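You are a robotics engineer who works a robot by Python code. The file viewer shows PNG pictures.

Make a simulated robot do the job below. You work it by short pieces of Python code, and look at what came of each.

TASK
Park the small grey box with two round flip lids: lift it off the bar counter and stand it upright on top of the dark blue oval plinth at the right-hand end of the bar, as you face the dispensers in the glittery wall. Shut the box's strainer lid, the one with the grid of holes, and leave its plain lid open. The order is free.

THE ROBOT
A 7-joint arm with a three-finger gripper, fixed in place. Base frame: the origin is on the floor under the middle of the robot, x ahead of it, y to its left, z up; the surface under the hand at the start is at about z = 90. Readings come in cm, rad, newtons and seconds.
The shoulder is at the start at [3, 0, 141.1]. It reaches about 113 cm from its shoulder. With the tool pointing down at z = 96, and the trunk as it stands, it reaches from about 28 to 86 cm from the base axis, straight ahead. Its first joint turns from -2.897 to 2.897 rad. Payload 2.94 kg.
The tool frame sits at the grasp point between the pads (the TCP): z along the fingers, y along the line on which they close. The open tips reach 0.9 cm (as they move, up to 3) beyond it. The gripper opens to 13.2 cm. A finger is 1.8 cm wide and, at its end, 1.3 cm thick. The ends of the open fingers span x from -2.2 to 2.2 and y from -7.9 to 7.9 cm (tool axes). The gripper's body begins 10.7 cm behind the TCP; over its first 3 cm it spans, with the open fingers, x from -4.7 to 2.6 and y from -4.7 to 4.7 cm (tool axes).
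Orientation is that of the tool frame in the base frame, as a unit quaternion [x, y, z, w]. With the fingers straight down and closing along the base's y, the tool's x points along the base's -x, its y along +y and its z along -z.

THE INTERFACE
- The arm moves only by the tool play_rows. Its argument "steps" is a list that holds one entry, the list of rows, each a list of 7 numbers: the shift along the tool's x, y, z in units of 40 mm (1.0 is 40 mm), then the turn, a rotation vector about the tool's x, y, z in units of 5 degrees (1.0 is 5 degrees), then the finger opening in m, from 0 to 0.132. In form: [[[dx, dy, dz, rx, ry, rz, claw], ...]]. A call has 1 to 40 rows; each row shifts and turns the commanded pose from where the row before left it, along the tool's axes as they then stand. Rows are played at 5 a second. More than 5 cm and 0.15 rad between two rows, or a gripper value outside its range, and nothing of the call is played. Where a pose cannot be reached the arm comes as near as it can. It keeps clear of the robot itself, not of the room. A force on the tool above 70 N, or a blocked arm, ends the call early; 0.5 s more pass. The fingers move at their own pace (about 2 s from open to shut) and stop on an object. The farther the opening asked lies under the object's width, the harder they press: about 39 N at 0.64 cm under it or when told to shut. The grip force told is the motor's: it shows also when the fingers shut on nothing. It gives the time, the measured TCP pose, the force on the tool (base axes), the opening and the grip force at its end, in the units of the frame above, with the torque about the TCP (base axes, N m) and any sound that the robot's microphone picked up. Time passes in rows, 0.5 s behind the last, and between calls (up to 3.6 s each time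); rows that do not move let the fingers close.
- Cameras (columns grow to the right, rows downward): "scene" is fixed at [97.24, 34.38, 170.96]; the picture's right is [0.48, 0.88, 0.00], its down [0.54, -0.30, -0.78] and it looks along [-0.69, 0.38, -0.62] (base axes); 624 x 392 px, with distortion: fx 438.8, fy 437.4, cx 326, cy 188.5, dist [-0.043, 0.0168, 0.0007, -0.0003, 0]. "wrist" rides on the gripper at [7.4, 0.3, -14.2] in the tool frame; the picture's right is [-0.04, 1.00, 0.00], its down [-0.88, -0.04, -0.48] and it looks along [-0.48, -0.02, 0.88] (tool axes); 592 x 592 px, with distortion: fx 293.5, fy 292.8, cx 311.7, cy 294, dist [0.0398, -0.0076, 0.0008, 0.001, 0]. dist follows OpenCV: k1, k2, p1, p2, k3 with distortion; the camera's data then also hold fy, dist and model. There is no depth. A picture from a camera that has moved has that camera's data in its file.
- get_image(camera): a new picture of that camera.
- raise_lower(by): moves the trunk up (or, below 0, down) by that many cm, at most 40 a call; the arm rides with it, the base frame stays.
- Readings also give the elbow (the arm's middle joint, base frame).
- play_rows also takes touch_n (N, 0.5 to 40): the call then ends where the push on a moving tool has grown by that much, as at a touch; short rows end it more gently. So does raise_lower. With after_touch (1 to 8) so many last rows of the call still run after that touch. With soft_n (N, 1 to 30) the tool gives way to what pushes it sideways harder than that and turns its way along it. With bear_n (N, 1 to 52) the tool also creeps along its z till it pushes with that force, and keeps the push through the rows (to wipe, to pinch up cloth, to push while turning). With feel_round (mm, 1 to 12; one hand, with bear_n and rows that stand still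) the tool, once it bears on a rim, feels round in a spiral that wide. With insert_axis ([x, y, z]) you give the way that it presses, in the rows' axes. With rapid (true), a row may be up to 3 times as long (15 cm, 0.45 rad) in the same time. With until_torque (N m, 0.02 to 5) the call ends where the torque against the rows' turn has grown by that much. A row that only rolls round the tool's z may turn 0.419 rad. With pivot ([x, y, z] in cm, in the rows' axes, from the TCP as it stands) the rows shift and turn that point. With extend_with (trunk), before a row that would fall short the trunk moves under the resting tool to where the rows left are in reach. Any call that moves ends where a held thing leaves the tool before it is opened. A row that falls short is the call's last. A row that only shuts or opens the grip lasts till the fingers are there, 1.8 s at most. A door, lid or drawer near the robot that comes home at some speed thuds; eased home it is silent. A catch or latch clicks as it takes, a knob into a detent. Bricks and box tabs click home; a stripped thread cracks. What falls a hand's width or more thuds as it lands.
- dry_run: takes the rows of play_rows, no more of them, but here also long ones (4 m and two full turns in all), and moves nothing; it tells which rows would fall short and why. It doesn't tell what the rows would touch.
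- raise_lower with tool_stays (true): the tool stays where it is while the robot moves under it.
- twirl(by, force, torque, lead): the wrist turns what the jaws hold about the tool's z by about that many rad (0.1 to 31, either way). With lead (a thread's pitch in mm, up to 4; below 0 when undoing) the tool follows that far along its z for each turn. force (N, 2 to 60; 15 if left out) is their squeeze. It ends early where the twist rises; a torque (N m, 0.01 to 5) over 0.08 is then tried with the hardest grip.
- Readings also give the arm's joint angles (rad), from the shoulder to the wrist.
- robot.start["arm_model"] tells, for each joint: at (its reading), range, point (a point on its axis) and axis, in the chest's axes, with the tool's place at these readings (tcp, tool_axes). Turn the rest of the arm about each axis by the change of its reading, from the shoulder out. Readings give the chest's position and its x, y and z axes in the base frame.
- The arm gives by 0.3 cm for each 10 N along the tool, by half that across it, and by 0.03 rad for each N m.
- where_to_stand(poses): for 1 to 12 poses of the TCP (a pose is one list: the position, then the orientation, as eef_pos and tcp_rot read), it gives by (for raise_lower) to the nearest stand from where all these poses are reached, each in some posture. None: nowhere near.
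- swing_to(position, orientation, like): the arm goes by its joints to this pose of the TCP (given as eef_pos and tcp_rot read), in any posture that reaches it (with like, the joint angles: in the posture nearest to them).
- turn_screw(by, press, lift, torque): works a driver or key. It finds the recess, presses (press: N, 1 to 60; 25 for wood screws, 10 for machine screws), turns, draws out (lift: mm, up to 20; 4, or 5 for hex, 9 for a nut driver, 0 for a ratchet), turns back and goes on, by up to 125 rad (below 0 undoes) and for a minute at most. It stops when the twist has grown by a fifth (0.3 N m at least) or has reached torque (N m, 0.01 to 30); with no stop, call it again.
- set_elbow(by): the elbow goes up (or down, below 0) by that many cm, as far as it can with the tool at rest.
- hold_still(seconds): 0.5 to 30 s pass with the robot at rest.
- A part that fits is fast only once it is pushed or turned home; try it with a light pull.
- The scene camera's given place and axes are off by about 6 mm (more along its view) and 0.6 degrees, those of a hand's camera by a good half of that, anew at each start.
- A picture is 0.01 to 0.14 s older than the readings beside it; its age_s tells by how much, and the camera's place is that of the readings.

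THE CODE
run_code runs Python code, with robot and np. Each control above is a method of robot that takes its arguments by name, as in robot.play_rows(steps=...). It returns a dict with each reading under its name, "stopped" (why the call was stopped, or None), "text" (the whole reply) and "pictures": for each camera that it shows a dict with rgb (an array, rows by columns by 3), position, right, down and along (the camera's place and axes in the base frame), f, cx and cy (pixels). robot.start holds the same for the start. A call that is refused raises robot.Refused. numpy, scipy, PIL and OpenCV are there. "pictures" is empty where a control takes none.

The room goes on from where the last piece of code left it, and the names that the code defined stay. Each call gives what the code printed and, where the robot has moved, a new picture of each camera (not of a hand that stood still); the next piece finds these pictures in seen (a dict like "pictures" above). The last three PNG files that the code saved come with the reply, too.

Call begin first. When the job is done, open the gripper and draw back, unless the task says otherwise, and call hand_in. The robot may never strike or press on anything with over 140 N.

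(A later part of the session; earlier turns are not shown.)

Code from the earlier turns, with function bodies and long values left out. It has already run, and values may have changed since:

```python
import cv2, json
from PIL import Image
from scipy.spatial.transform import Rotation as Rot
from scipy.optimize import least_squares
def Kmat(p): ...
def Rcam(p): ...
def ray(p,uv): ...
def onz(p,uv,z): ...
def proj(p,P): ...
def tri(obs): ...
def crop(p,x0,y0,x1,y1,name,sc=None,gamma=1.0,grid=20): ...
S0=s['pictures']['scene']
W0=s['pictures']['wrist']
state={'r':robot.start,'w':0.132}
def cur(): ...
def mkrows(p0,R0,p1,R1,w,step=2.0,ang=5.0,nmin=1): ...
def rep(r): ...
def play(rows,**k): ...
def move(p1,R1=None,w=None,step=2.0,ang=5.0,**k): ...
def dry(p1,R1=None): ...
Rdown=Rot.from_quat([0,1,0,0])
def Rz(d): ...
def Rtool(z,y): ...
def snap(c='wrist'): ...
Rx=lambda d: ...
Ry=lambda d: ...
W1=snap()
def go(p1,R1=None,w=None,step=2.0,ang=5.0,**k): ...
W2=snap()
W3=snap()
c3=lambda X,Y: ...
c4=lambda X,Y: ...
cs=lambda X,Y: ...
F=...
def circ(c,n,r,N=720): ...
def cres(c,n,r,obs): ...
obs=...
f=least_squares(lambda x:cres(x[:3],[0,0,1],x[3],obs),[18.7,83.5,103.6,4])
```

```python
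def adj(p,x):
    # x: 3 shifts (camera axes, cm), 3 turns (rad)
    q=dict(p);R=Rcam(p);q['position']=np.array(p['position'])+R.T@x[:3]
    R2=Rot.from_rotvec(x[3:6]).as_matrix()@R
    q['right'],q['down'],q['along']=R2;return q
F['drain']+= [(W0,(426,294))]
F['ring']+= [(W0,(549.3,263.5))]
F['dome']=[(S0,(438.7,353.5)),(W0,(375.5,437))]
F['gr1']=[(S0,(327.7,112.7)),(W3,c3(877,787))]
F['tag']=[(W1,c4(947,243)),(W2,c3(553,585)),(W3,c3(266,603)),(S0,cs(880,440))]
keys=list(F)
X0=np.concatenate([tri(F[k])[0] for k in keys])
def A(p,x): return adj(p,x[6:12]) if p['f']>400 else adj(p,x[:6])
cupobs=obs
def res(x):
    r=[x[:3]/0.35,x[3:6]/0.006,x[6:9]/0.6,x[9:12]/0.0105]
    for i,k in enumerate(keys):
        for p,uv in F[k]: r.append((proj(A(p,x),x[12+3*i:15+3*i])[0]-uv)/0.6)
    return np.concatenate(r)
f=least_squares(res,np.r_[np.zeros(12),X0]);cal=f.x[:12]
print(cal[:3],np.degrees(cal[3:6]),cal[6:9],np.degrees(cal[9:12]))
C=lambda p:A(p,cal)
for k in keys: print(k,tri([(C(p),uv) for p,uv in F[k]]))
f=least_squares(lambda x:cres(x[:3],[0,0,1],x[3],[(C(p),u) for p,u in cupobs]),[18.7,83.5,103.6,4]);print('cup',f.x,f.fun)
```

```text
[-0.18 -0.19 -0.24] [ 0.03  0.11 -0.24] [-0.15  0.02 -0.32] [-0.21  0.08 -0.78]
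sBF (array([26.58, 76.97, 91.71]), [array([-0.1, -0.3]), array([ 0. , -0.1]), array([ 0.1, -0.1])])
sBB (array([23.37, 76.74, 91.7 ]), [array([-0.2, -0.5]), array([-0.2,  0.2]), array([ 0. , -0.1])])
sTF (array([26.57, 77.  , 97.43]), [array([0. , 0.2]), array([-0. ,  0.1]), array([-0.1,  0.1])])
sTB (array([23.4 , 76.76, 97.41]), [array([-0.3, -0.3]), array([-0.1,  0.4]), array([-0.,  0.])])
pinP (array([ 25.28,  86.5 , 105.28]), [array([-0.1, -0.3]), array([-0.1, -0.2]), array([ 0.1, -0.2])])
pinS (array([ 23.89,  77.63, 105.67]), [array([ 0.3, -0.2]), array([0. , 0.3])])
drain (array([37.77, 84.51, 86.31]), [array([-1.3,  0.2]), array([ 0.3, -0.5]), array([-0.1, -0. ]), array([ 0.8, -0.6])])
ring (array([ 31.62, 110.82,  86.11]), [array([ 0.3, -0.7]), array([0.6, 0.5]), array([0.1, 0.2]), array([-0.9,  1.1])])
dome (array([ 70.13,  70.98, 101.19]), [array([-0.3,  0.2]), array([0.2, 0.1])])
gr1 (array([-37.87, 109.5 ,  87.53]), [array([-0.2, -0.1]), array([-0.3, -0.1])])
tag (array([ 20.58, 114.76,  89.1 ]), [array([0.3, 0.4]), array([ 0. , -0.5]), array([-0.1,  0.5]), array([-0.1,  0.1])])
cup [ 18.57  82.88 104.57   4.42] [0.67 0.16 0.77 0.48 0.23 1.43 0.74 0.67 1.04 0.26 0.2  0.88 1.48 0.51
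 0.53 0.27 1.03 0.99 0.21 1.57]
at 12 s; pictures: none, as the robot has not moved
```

```python
cup=np.array([18.57,82.88,104.57])
def uz(a): return np.array([np.cos(np.radians(a)),np.sin(np.radians(a)),0])
Z=np.array([0,0,1.])
def lidpt(az,th,s,h,cup=cup,rh=7.4,zh=0.85):
    # s: distance from hinge along lid; h: height above hinge plane (outer side)
    u=uz(az);H=cup+rh*u+Z*zh;t=np.radians(th)
    e=-u*np.cos(t)+Z*np.sin(t);n=u*np.sin(t)+Z*np.cos(t)
    return H+s*e+h*n,n
oS=[(W1,[c4(*x) for x in [(581,712),(545,665),(460,610),(385,585),(348,597)]]),
    (W2,[c3(*x) for x in [(335,523),(349,580),(350,660),(343,760),(322,830),(300,852)]])]
oG=[(W3,[c3(*x) for x in [(607,530),(590,485),(540,475),(480,490),(445,530),(438,585),(465,625),(510,633),(570,600)]]),
    (W2,[c3(*x) for x in [(228,570),(215,670),(202,778)]]),
    (S0,[cs(*x) for x in [(338,273),(280,305),(398,310),(272,345),(403,345)]])]
def r1(x):
    az,th,h1,rr,h2,r2=x
    c,n=lidpt(az,th,7.4,h1);c2,_=lidpt(az,th,7.4,h2)
    return np.r_[cres(c,n,rr,[(C(p),u) for p,u in oS]),cres(c2,n,r2,[(C(p),u) for p,u in oG])]
f=least_squares(r1,[-32,88,-0.7,4.3,2,2.7]);print(f.x,f.fun);xS=f.x
oP=[(W1,[c4(*x) for x in [(755,494),(690,510),(610,570),(583,640),(620,700),(700,695),(780,630),(808,560)]]),
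    (W2,[c3(*x) for x in [(400,662),(460,690),(510,760),(523,830)]])]
def r2(x):
    c,n=lidpt(x[0],x[1],7.4,x[2]);return cres(c,n,x[3],[(C(p),u) for p,u in oP])
f=least_squares(r2,[41,92,-0.7,4.3]);print(f.x,f.fun);xP=f.x
def overlay(p,curves,box,name,gamma=0.7):
    x0,y0,x1,y1=box;sc=int(1100/max(x1-x0,y1-y0))
    o=crop(p,*box,name,gamma=gamma)
    for cv_ in curves:
        q=(proj(C(p),cv_)-[x0,y0]+.5)*sc
        cv2.polylines(o,[q.astype(np.int32)],False,(0,255,255),1)
    Image.fromarray(o).save(name)
cur_=[circ(cup,Z,4.4),circ(cup-[0,0,14.57],Z,4.4),circ(*lidpt(xS[0],xS[1],7.4,xS[2]),xS[3]),circ(*lidpt(xS[0],xS[1],7.4,xS[4]),xS[5]),circ(*lidpt(xP[0],xP[1],7.4,xP[2]),xP[3])]
overlay(W1,cur_,(200,150,450,400),'a.png');overlay(W2,cur_,(170,170,470,470),'b.png');overlay(W3,cur_,(170,170,470,470),'c.png')
```

```text
[-31.08  89.53  -0.87   4.11   1.98   2.56] [0.95 1.18 0.87 0.64 1.18 1.24 0.79 1.5  2.23 0.17 2.59 1.31 1.   0.11
 2.11 1.18 0.73 0.04 0.23 1.85 1.94 0.74 1.13 0.56 1.41 0.18 0.13 1.38]
[39.32 88.48 -0.51  4.12] [0.24 1.07 0.31 0.29 0.13 0.27 0.04 0.19 0.17 0.37 0.4  0.07]
at 12 s; pictures: a.png, b.png, c.png
```

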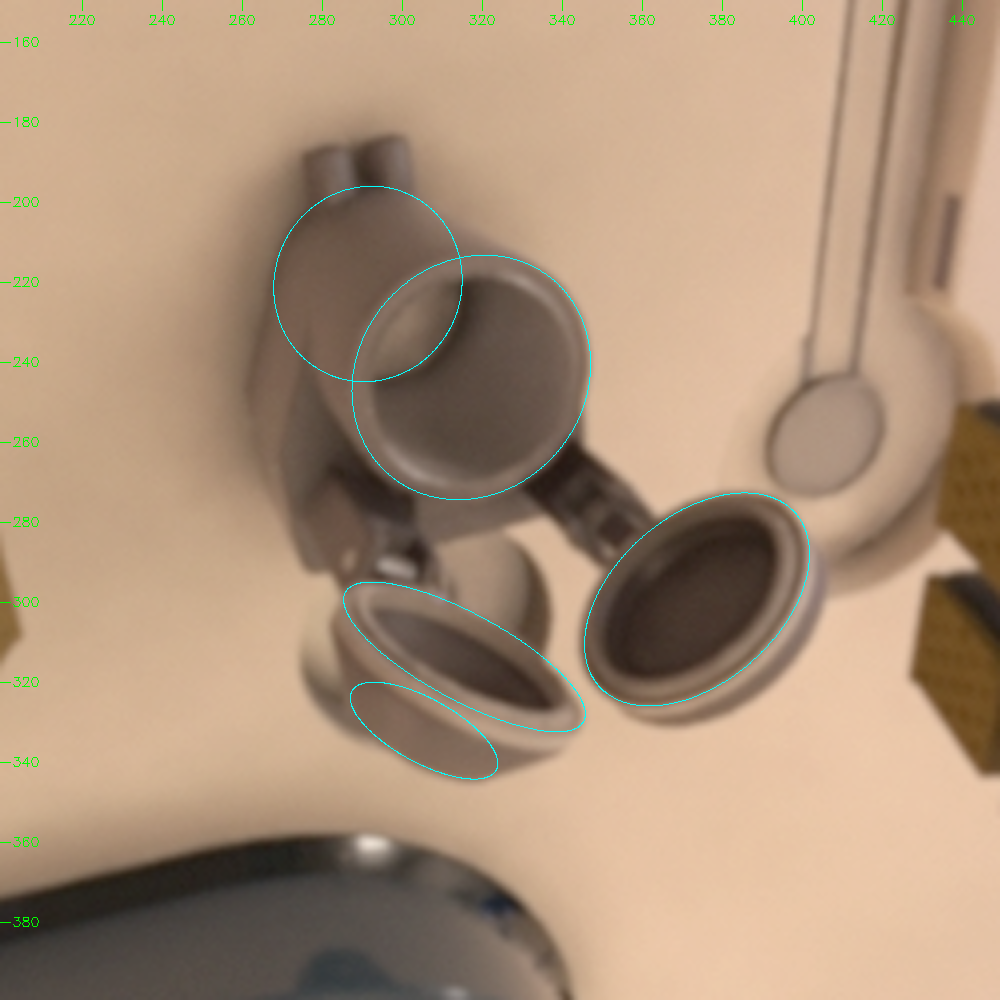

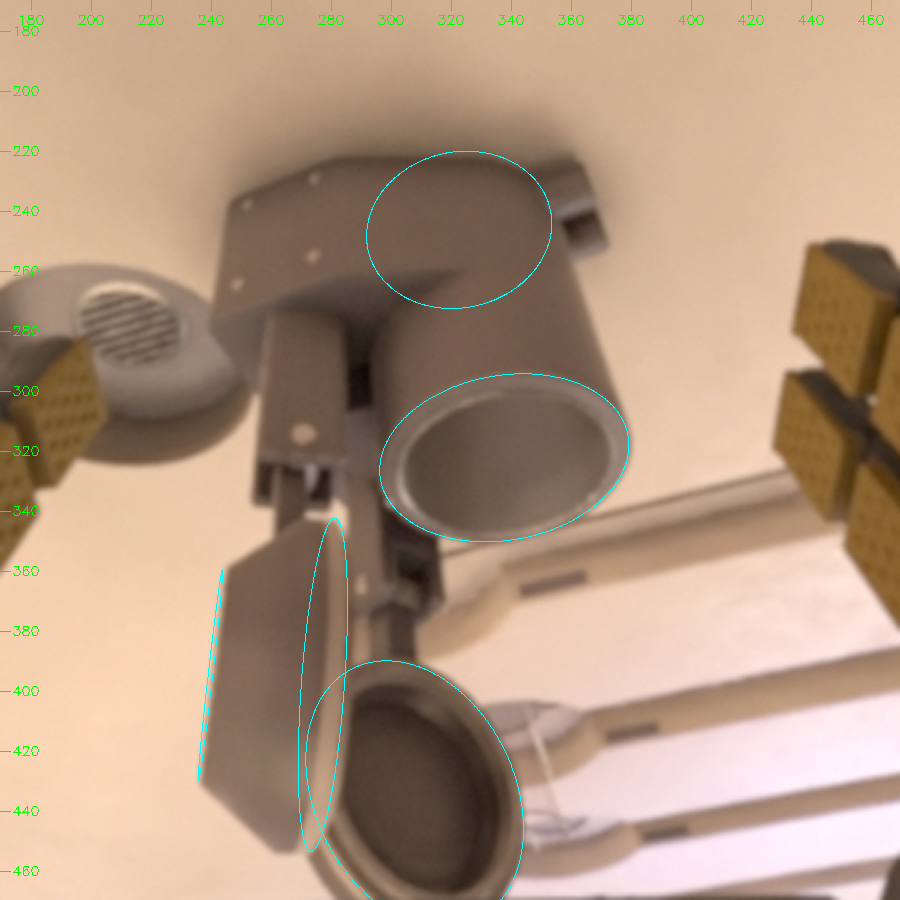

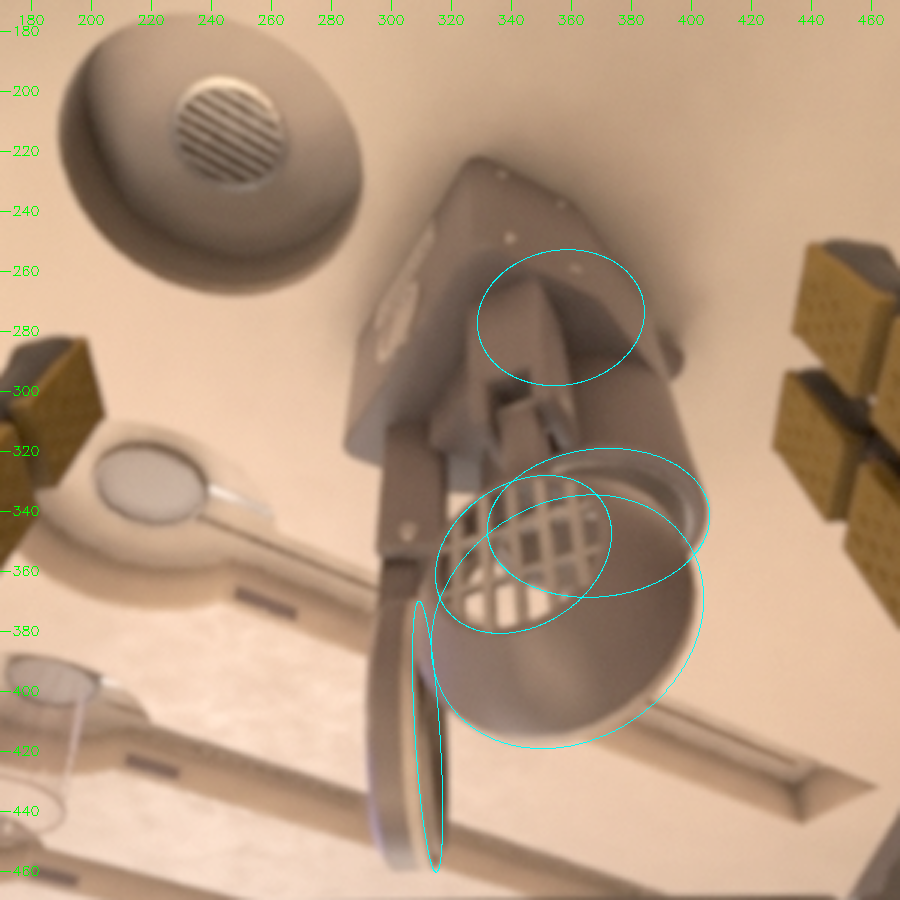

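```python
go([38,62,126],Rz(25)*Rx(10)*Rz(80)*Rdown)
go([48,52,128],Rdown)
W4=snap();crop(W4,0,0,592,592,'a.png',sc=2,gamma=0.6,grid=40)
```

```text
stop None pos [37.99, 61.76, 126.21] rot [0.789, -0.607, -0.081, -0.044] F [0.9, -0.2, -0.6] T [-0.01, 0.0, 0.0] w 13.19 gf 0.0 q [-0.998, 0.527, 0.311, 1.319, 0.199, 0.887, -0.949] el [19.5, 25.94, 172.37]
  | joints allow a turn about the tool's z of: [3.84, -1.92]
stop None pos [48.01, 52.04, 128.1] rot [0.0, 1.0, 0.0, 0.002] F [0.3, -0.7, -0.2] T [0.03, 0.02, -0.01] w 13.19 gf 0.0 q [-0.86, 0.527, 0.274, 1.306, -0.003, 1.026, 0.862] el [22.77, 22.7, 172.85]
  | joints allow a turn about the tool's z of: [2.094, -3.84]
at 19 s; pictures: scene, wrist, a.png
```

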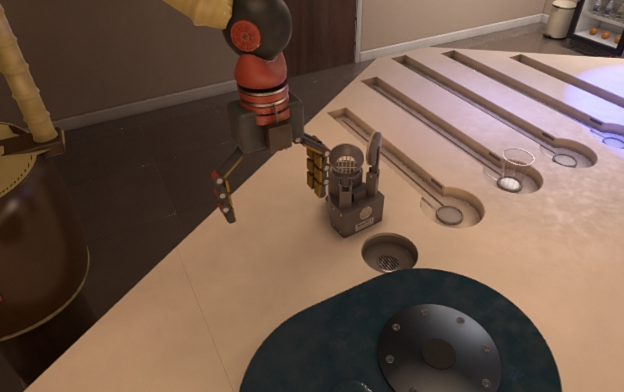

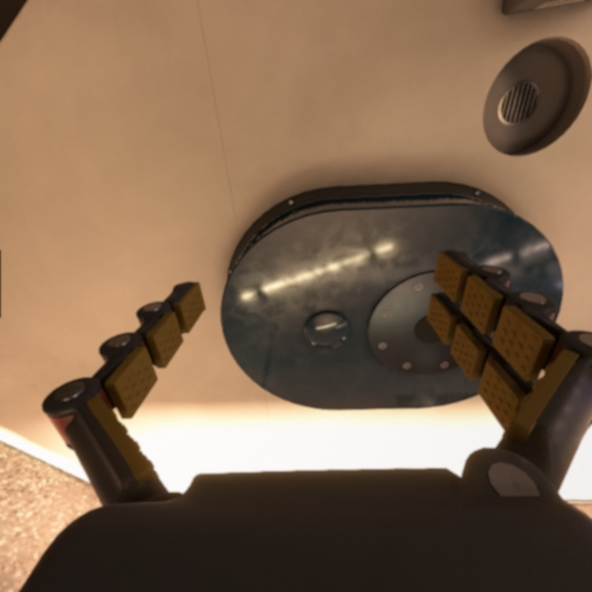

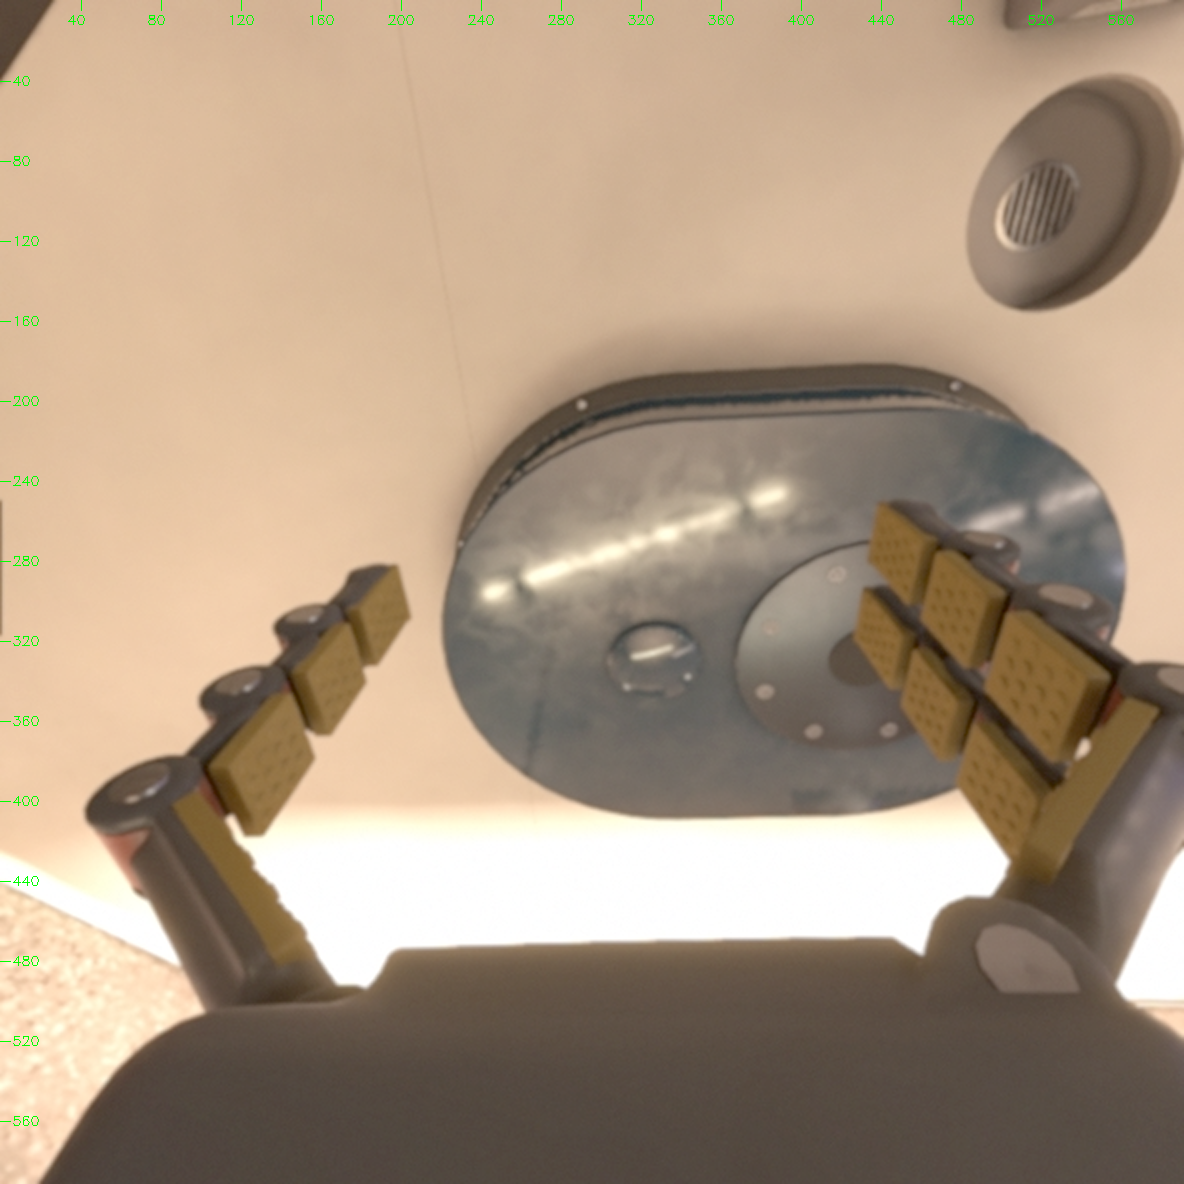

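```python
go([58,46,124],Rz(20)*Rdown)
W5=snap();crop(W5,0,0,592,592,'a.png',sc=2,gamma=0.6,grid=40)
go([55,38,135],Rz(-50)*Ry(-25)*Rdown)
W6=snap();Image.fromarray(W6['rgb'][::-1,::-1]).save('b.png')
```

```text
stop None pos [57.82, 45.84, 123.85] rot [-0.173, 0.985, -0.004, 0.0] F [0.4, -0.2, -0.4] T [-0.01, 0.01, 0.01] w 13.19 gf 0.1 q [-0.7, 0.634, 0.276, 1.22, -0.009, 1.011, 0.354] el [28.66, 21.54, 169.54]
  | joints allow a turn about the tool's z of: [2.618, -3.316]
stop None pos [55.25, 38.21, 135.07] rot [0.411, 0.886, -0.091, 0.196] F [1.0, 0.4, 0.6] T [-0.02, -0.01, -0.05] w 13.19 gf 0.0 q [-0.806, 0.379, 0.325, 1.375, -0.476, 1.152, 1.892] el [20.86, 18.81, 176.26]
  | joints allow a turn about the tool's z of: [1.047, -4.887]
at 24 s; pictures: scene, wrist, a.png, b.png
```

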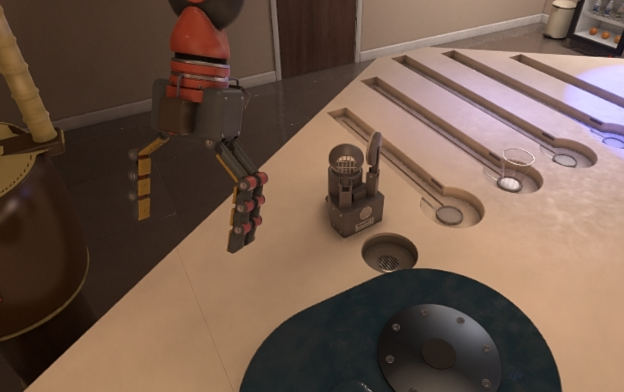

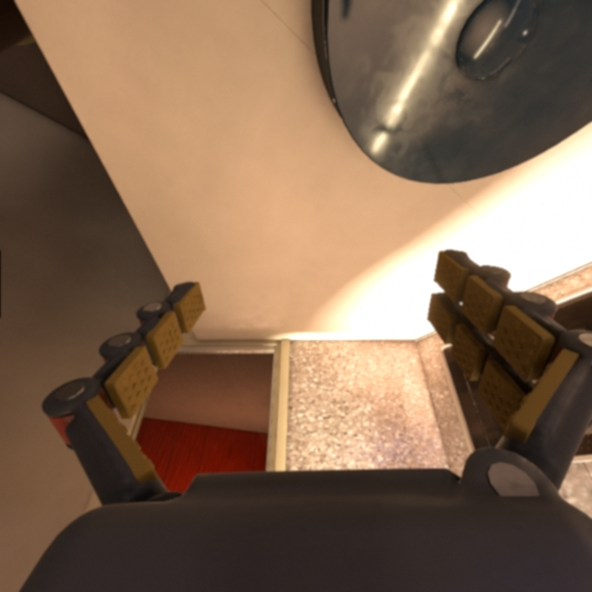

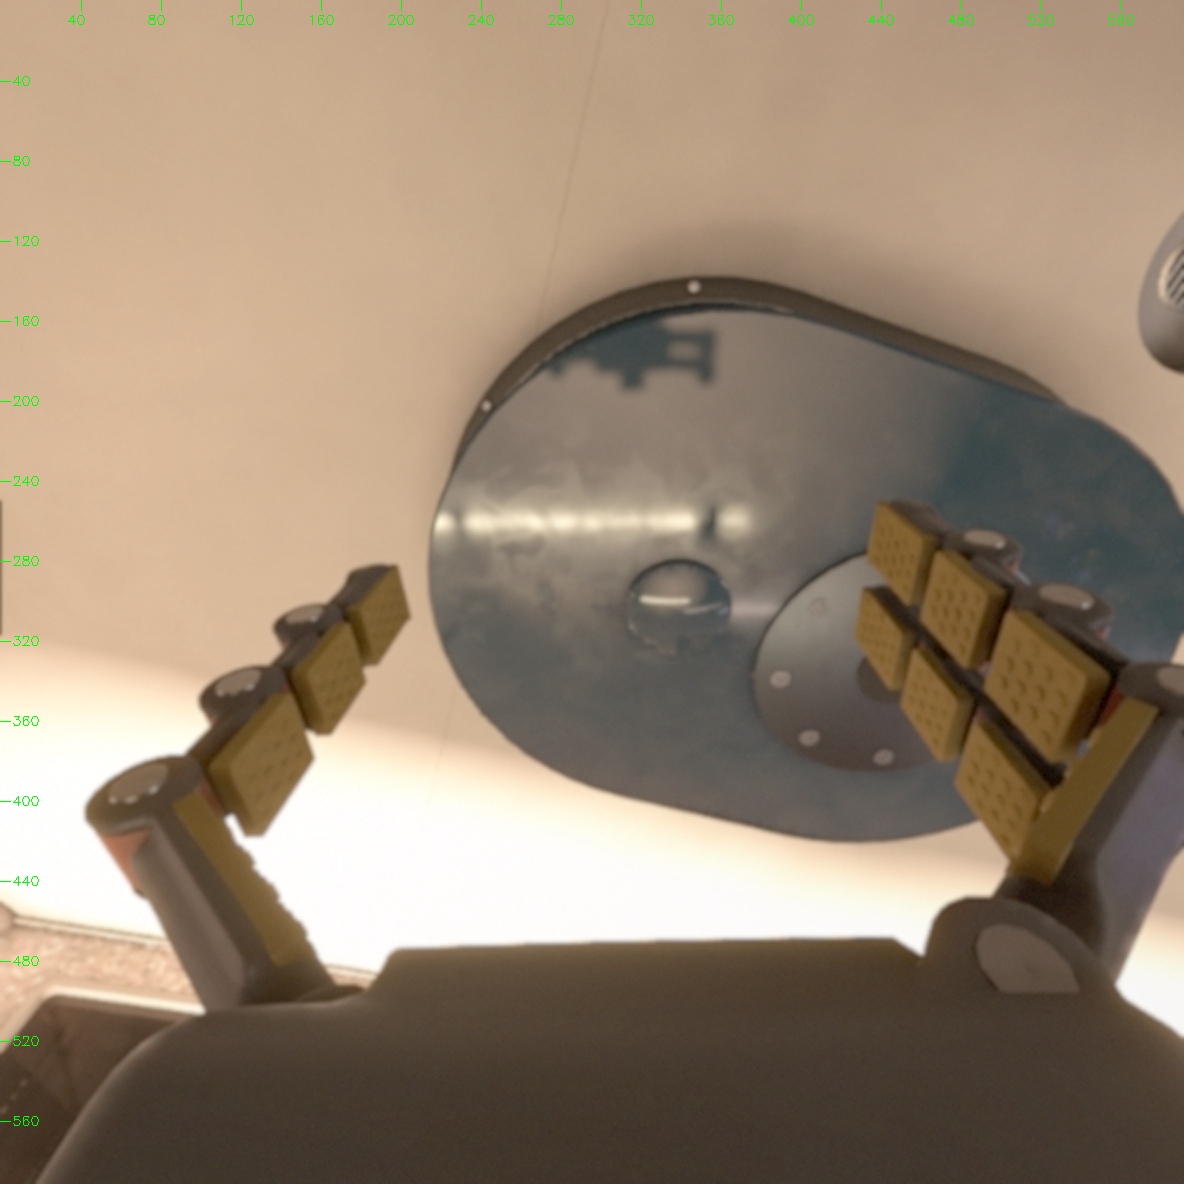

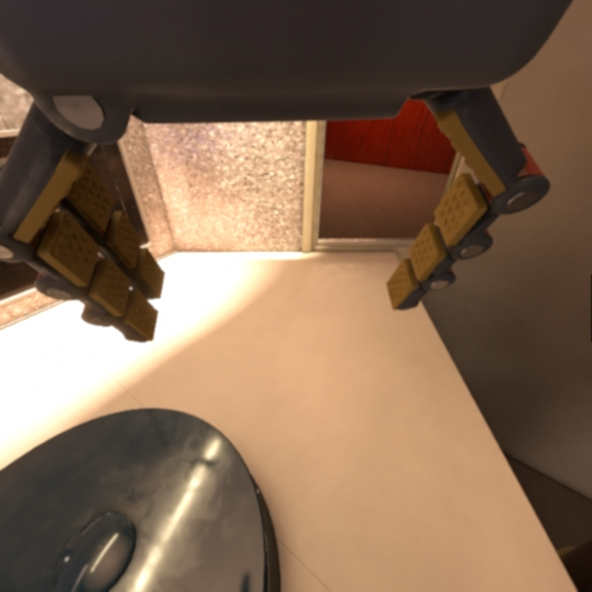

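```python
c2=lambda X,Y:(X/2-.5,Y/2-.5)
c3s=lambda X,Y:(X/3-.5,Y/3-.5)
for o in [[(W4,c2(765,692)),(W5,c2(780,679))],[(W4,c2(813,732)),(W5,c2(809,738))],[(W4,c2(889,730)),(W5,c2(883,757)),(S0,c3s(1458,1149))],[(W4,c2(837,573)),(W5,c2(819,606)),(S0,c3s(1188,981))],[(W4,c2(582,404)),(W5,c2(694,286))],[(W4,c2(461,543)),(W5,c2(487,405))]]:
    print(tri([(C(p),u) for p,u in o]))
edge=[(W4,[c2(*x) for x in [(444,610),(470,520),(540,462),(640,425),(800,413),(940,409),(1060,448),(1125,560),(480,735),(560,795),(660,818),(850,815)]]),
(W5,[c2(*x) for x in [(430,560),(452,475),(560,350),(700,308),(900,345),(1060,402),(470,700),(600,792),(850,841)]]),
(S0,[c3s(*x) for x in [(722,1165),(790,1030),(900,937),(1100,845),(1250,805),(1420,838),(1600,970),(1685,1165)]]),
(W6,[(315,30),(335,100),(380,166),(440,183),(520,163),(580,131)])]
def sd(P,x):
    cx,cy,a,L,r=x[:5];u=uz(a)[:2];d=P[:2]-[cx,cy];t=np.clip(d@u,-L,L);return np.linalg.norm(d-t*u)-r
f=least_squares(lambda x:[sd(onz(C(p),uv,x[5]),x) for p,us in edge for uv in us],[69,64,90,10,18,100]);print(f.x,f.fun);pl=f.x
def ortho(p,z,x0,x1,y0,y1,sc=14):
    xs=np.arange(x1,x0,-1/sc);ys=np.arange(y1,y0,-1/sc);XX,YY=np.meshgrid(xs,ys,indexing='ij')
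    q=proj(C(p),np.c_[XX.ravel(),YY.ravel(),np.full(XX.size,z)]).reshape(*XX.shape,2).astype(np.float32)
    o=cv2.remap((255*(p['rgb']/255.)**.6).astype(np.uint8),q[...,0],q[...,1],cv2.INTER_CUBIC)
    for x in range(int(x0),int(x1),5): cv2.line(o,(0,int((x1-x)*sc)),(12,int((x1-x)*sc)),(0,255,0));cv2.putText(o,str(x),(14,int((x1-x)*sc)+4),0,.45,(0,255,0))
    for y in range(int(y0),int(y1),5): cv2.line(o,(int((y1-y)*sc),0),(int((y1-y)*sc),12),(0,255,0));cv2.putText(o,str(y),(int((y1-y)*sc)-8,26),0,.45,(0,255,0))
    return o
Image.fromarray(ortho(W4,pl[5],40,95,25,100)).save('a.png');Image.fromarray(ortho(W5,pl[5],40,95,25,100)).save('b.png')
```

```text
(array([ 73.86,  63.06, 100.83]), [array([0.2, 0.4]), array([-0.1, -0.5])])
(array([ 78.5 ,  67.64, 101.04]), [array([0.2, 0.4]), array([-0.1, -0.5])])
(array([ 78.21,  74.16, 101.36]), [array([-0.5,  0.4]), array([ 0.7, -0.4]), array([0.2, 0.1])])
(array([ 63.63,  65.45, 102.65]), [array([-13.5,  14.6]), array([31.3, -9.4]), array([-4.1,  8.1])])
(array([50.18, 48.1 , 90.64]), [array([0.3, 0.2]), array([-0.2, -0.4])])
(array([62.7 , 35.4 , 90.43]), [array([0.6, 0.4]), array([-0.5, -0.8])])
[ 70.09  63.17  89.91   7.71  20.49 100.29] [-0.22  0.43 -0.02 -0.15 -0.07 -0.17 -0.04 -0.   -0.16 -0.32 -0.41 -0.19
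 -0.23 -0.28 -0.   -0.22 -0.11 -0.24 -0.    0.18 -0.17 -0.   -0.05  0.05
 -0.01  0.15  0.06  0.02 -0.04  1.08 -0.06  0.05  0.13  0.21  0.78]
at 24 s; pictures: a.png, b.png
```

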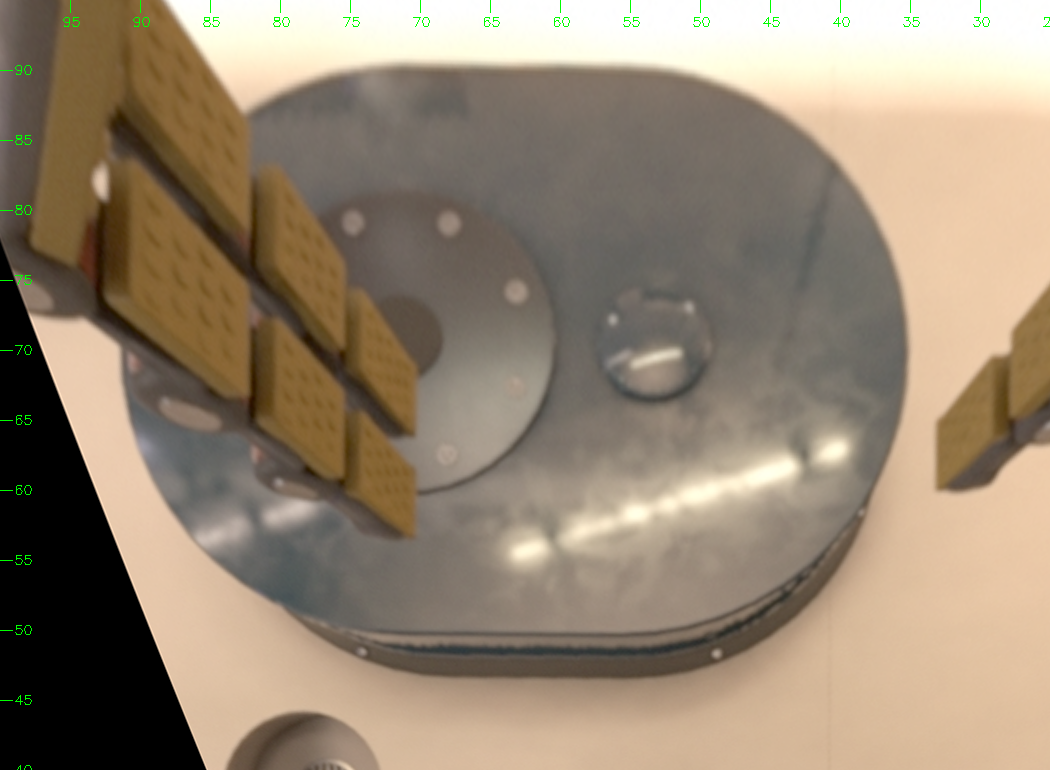

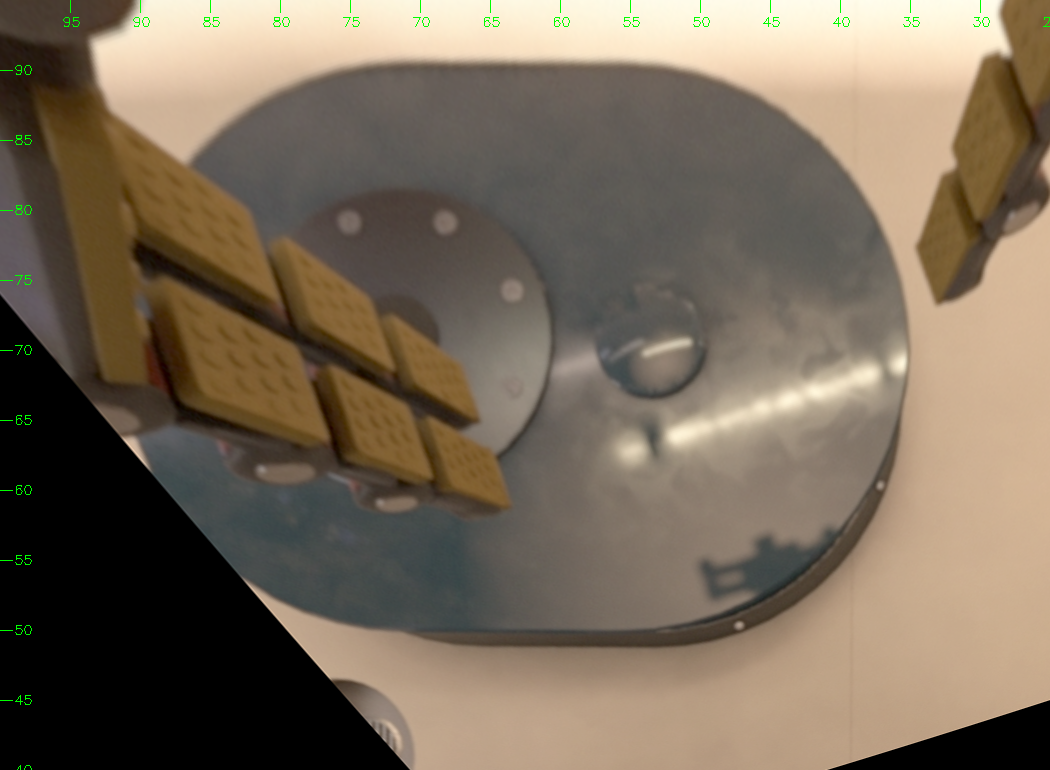

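```python
go([38,58,130],Rdown)
def dpath(poses,w=None):
    p0,R0=cur();rows=[]
    for p,R in poses:
        rows+=mkrows(p0,R0,p,R,state['w'] if w is None else w,6,12);p0,R0=np.array(p,float),R
    return robot.dry_run(steps=[rows])['text'],len(rows)
def Rg(psi,al): # tool leaning: z heads toward azimuth psi, al deg from straight down
    return Rz(psi)*Ry(-al)*Rdown
print(Rg(0,20).apply([0,0,1]),Rg(0,20).apply([1,0,0]))
for psi in (4,15,25):
    for al in (0,5,10,15,20):
        R=Rg(psi,al);P=np.array([18.57,82.88,101.5])
        t,n=dpath([([25,70,110],R),(P,R)])
        print(psi,al,n,t[:260])
```

```text
stop None pos [37.84, 57.89, 129.85] rot [0.002, 1.0, -0.002, -0.002] F [-1.2, -0.8, -0.5] T [0.02, -0.01, 0.01] w 13.19 gf 0.0 q [-1.026, 0.468, 0.309, 1.311, 0.003, 1.051, 1.028] el [17.93, 24.47, 174.0]
  | joints allow a turn about the tool's z of: [1.92, -4.014]
[ 0.34  0.   -0.94] [-0.94  0.   -0.34]
4 0 8 every row is in reach
4 5 8 every row is in reach
4 10 8 would fall short: row 8 (row 8: the arm would meet the robot's body; short by 3.7 cm and 0.0 rad; no clear posture reaches the last pose from here; it does with the tool turned by [0.332, 0.401, 0.07] rad about the base axes; with extend_with the robot looks f
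4 15 8 would fall short: row 7, 8 (row 7: the arm would meet the robot's body; short by 2.6 cm and 0.0 rad; no clear posture reaches the last pose from here; it does with the tool turned by [0.157, 0.192, 0.052] rad about the base axes; with extend_with the robot loo
4 20 8 would fall short: row 6, 7, 8 (row 6: the arm would meet the robot's body; short by 1.5 cm and 0.0 rad; no clear posture reaches the last pose from here; it does with the tool turned by [0.314, 0.401, 0.122] rad about the base axes; with extend_with the robot 
15 0 8 every row is in reach
15 5 8 every row is in reach
15 10 8 would fall short: row 8 (row 8: the arm would meet the robot's body; short by 3.1 cm and 0.0 rad; no clear posture reaches the last pose from here; it does with the tool turned by [0.244, 0.07, 0.052] rad about the base axes; with extend_with the robot looks f
15 15 8 would fall short: row 7, 8 (row 7: the arm would meet the robot's body; short by 1.8 cm and 0.0 rad; no clear posture reaches the last pose from here; it does with the tool turned by [0.122, 0.227, 0.052] rad about the base axes; with extend_with the robot loo
15 20 8 would fall short: row 6, 7, 8 (row 6: the arm would meet the robot's body; short by 0.3 cm and 0.0 rad; no clear posture reaches the last pose from here; it does with the tool turned by [0.122, 0.227, 0.07] rad about the base axes; with extend_with the robot l
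25 0 8 every row is in reach
25 5 8 every row is in reach
25 10 8 would fall short: row 8 (row 8: the arm would meet the robot's body; short by 2.3 cm and 0.0 rad; no clear posture reaches the last pose from here; it does with the tool turned by [0.227, 0.105, 0.052] rad about the base axes; with extend_with the robot looks 
25 15 8 would fall short: row 7, 8 (row 7: the arm would meet the robot's body; short by 0.8 cm and 0.0 rad; no clear posture reaches the last pose from here; it does with the tool turned by [0.087, 0.244, 0.052] rad about the base axes; with extend_with the robot loo
25 20 8 would fall short: row 7, 8 (row 7: the arm would meet the robot's body; short by 4.4 cm and 0.0 rad; no clear posture reaches the last pose from here; it does with the tool turned by [0.087, 0.244, 0.07] rad about the base axes; with extend_with the robot look
at 27 s; pictures: scene, wrist
```

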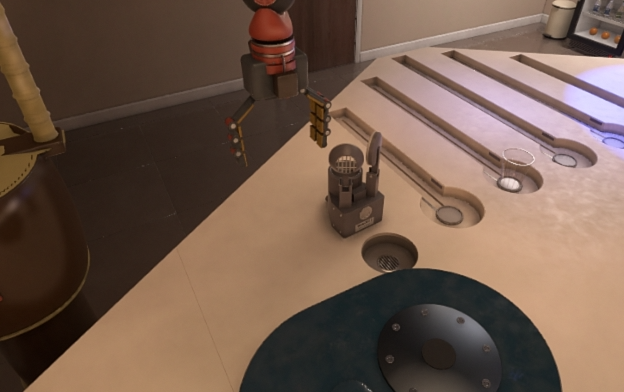

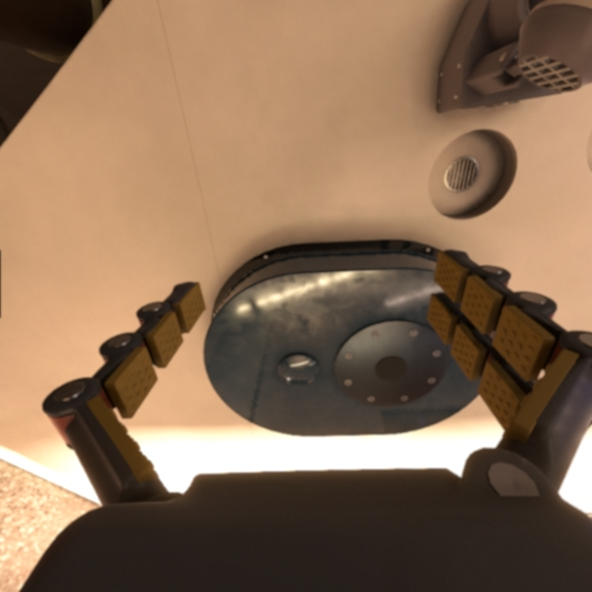

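```python
state['w']=0.0
play([[0,0,0,0,0,0,0.0]]*3)
go([42,66,124],Rg(80,5))
go([40,69,122],Rg(148.5,25))
W7=snap();S7=snap('scene')
p,R=cur()
def fbox(p,R,zt,xs=2.2,ys=1.3):
    return p+R.apply([[-xs,-ys,zt],[xs,-ys,zt],[xs,ys,zt],[-xs,ys,zt],[-xs,-ys,zt]])
cv=[fbox(p,R,0),fbox(p,R,2.5)]
overlay(W7,cv,(220,200,420,400),'a.png');overlay(S7,cv,(270,90,420,240),'b.png')
```

```text
stop None pos [37.82, 57.92, 129.87] rot [0.002, 1.0, -0.002, -0.001] F [0.2, -0.3, -0.6] T [0.0, 0.02, -0.03] w 0.0 gf 29.9 q [-1.028, 0.469, 0.309, 1.309, -0.002, 1.052, 1.033] el [17.61, 24.73, 173.92]
  | mean force: [0.19, -0.04, -0.02]
  | joints allow a turn about the tool's z of: [1.92, -4.014]
stop None pos [42.26, 65.98, 124.18] rot [-0.643, 0.765, 0.03, 0.034] F [0.0, 0.1, 0.5] T [0.02, 0.0, -0.01] w 0.0 gf 28.8 q [-1.025, 0.696, 0.281, 1.089, 0.042, 0.986, -0.396] el [21.1, 30.14, 167.58]
  | joints allow a turn about the tool's z of: [3.316, -2.618]
stop None pos [39.94, 69.18, 122.03] rot [0.941, -0.263, -0.207, -0.057] F [-0.9, 0.2, 0.2] T [0.02, 0.01, 0.01] w 0.0 gf 28.9 q [-0.937, 0.855, 0.276, 0.915, 0.469, 1.173, -1.861] el [26.15, 31.32, 162.05]
  | joints allow a turn about the tool's z of: [4.712, -1.047]
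at 38 s; pictures: scene, wrist, a.png, b.png
```

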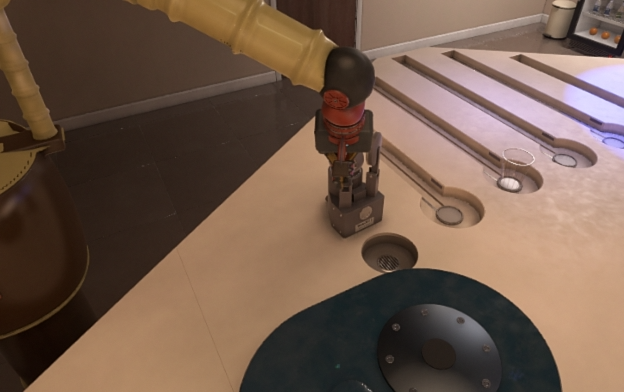

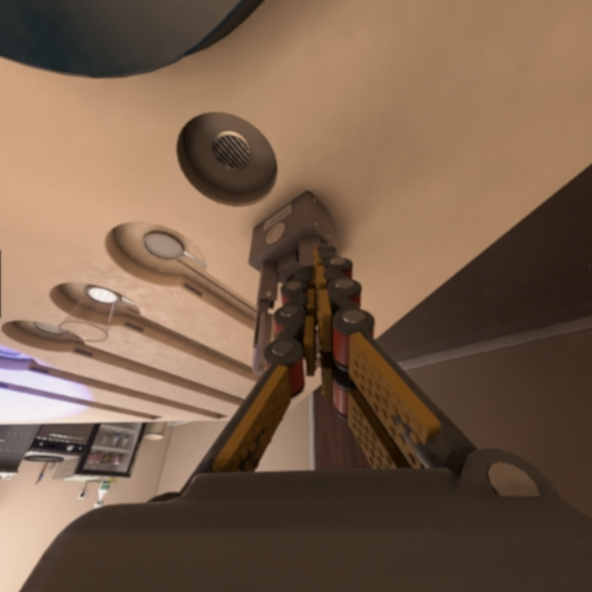

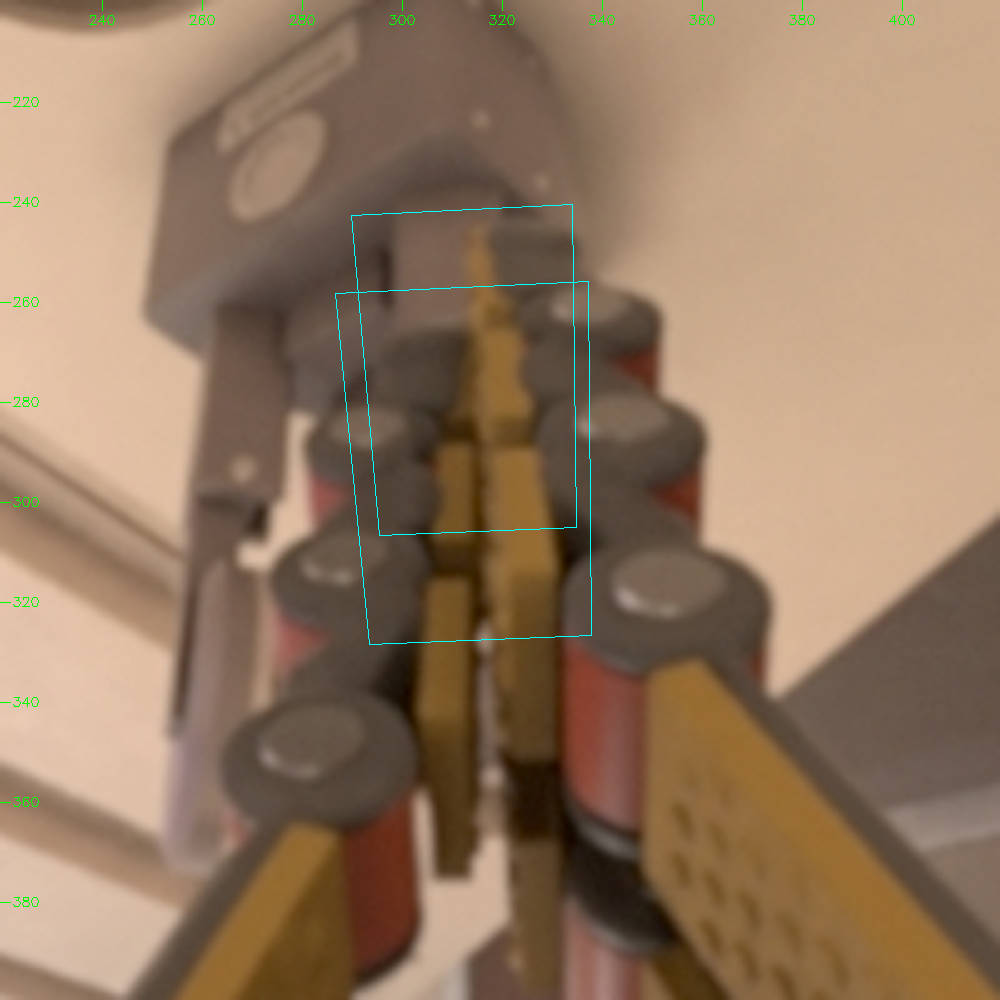

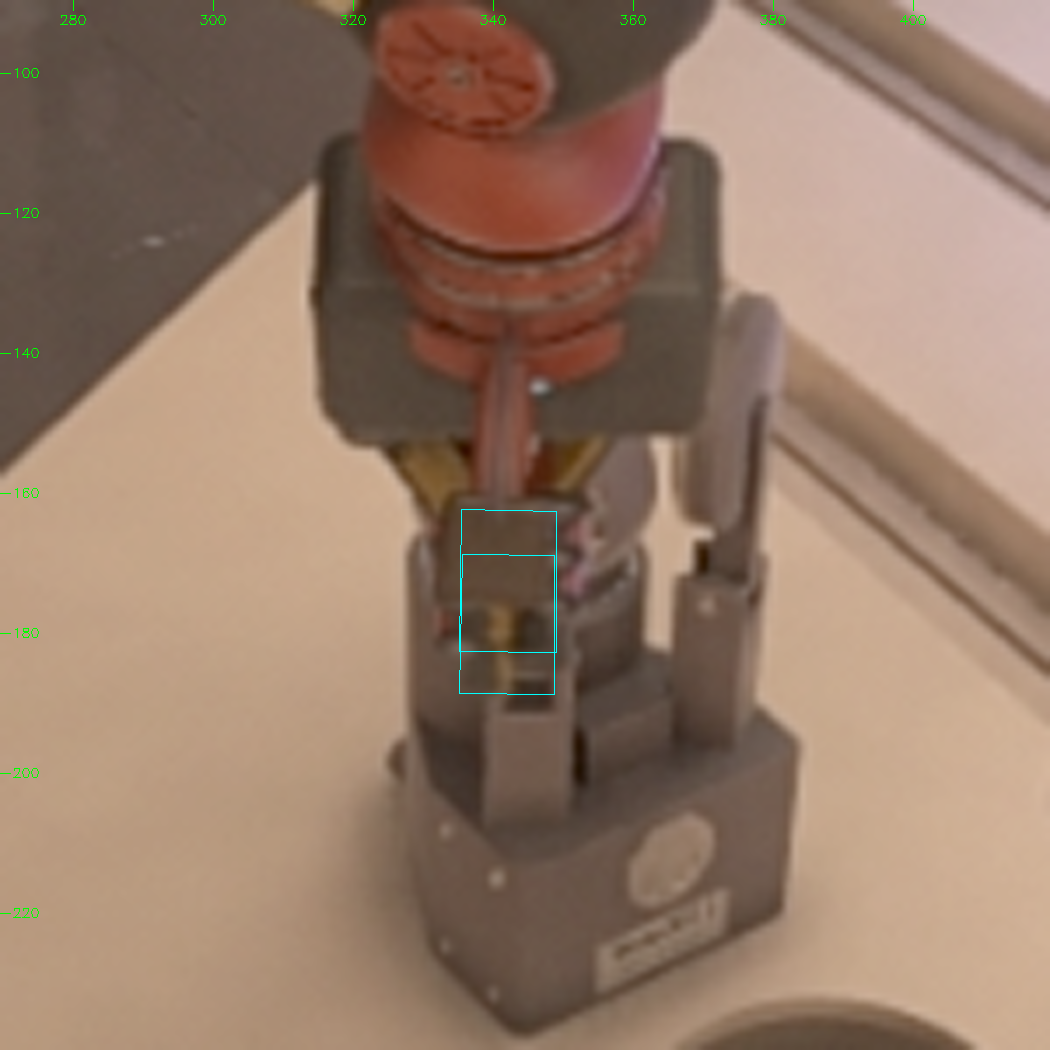

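```python
azS=-31.5;u=uz(azS)
def Rp(al):
    a=np.radians(al);return Rtool(-u*np.sin(a)-Z*np.cos(a),-u*np.cos(a)+Z*np.sin(a))
def pushpose(th,gap=0,s=9.0):
    al=max(0,35*min(th,89)/89);R=Rp(al)
    c,n=lidpt(azS,th,s,2.0+gap)
    return c-R.apply([0,1.3,2.2]),R
path=[pushpose(89,6),pushpose(89,2)]+[pushpose(t) for t in (89,70,50,30,15,0)]
for p,R in path: print(p)
print(dpath(path))
go([36,72,120],Rp(30))
go(*pushpose(89,2))
W8=snap();S8=snap('scene');p,R=cur()
cv=[fbox(p,R,2.2),circ(*lidpt(azS,89,7.4,2),2.56)]
overlay(W8,cv,(200,150,450,400),'a.png');overlay(S8,cv,(270,90,420,240),'b.png')
```

```text
[ 33.55  73.7  115.61]
[ 30.14  75.79 115.54]
[ 28.43  76.84 115.51]
[ 25.71  78.51 115.91]
[ 22.93  80.21 115.23]
[ 20.56  81.66 113.54]
[ 19.2   82.49 111.74]
[ 18.31  83.04 109.62]
('every row is in reach', 15)
stop None pos [35.79, 72.1, 119.8] rot [-0.47, 0.844, 0.226, -0.124] F [-0.6, -0.7, 0.2] T [0.0, 0.02, 0.01] w 0.0 gf 28.4 q [-0.972, 0.915, 0.225, 0.958, 0.581, 1.131, -0.325] el [25.36, 33.09, 160.98]
  | joints allow a turn about the tool's z of: [3.316, -2.618]
stop None pos [30.26, 75.71, 115.81] rot [-0.465, 0.832, 0.261, -0.15] F [-1.0, 0.0, -0.1] T [0.03, 0.02, 0.0] w 0.0 gf 29.2 q [-1.031, 0.986, 0.246, 0.923, 0.702, 1.094, -0.356] el [24.14, 35.42, 157.76]
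  | joints allow a turn about the tool's z of: [3.316, -2.618]
at 43 s; pictures: scene, wrist, a.png, b.png
```

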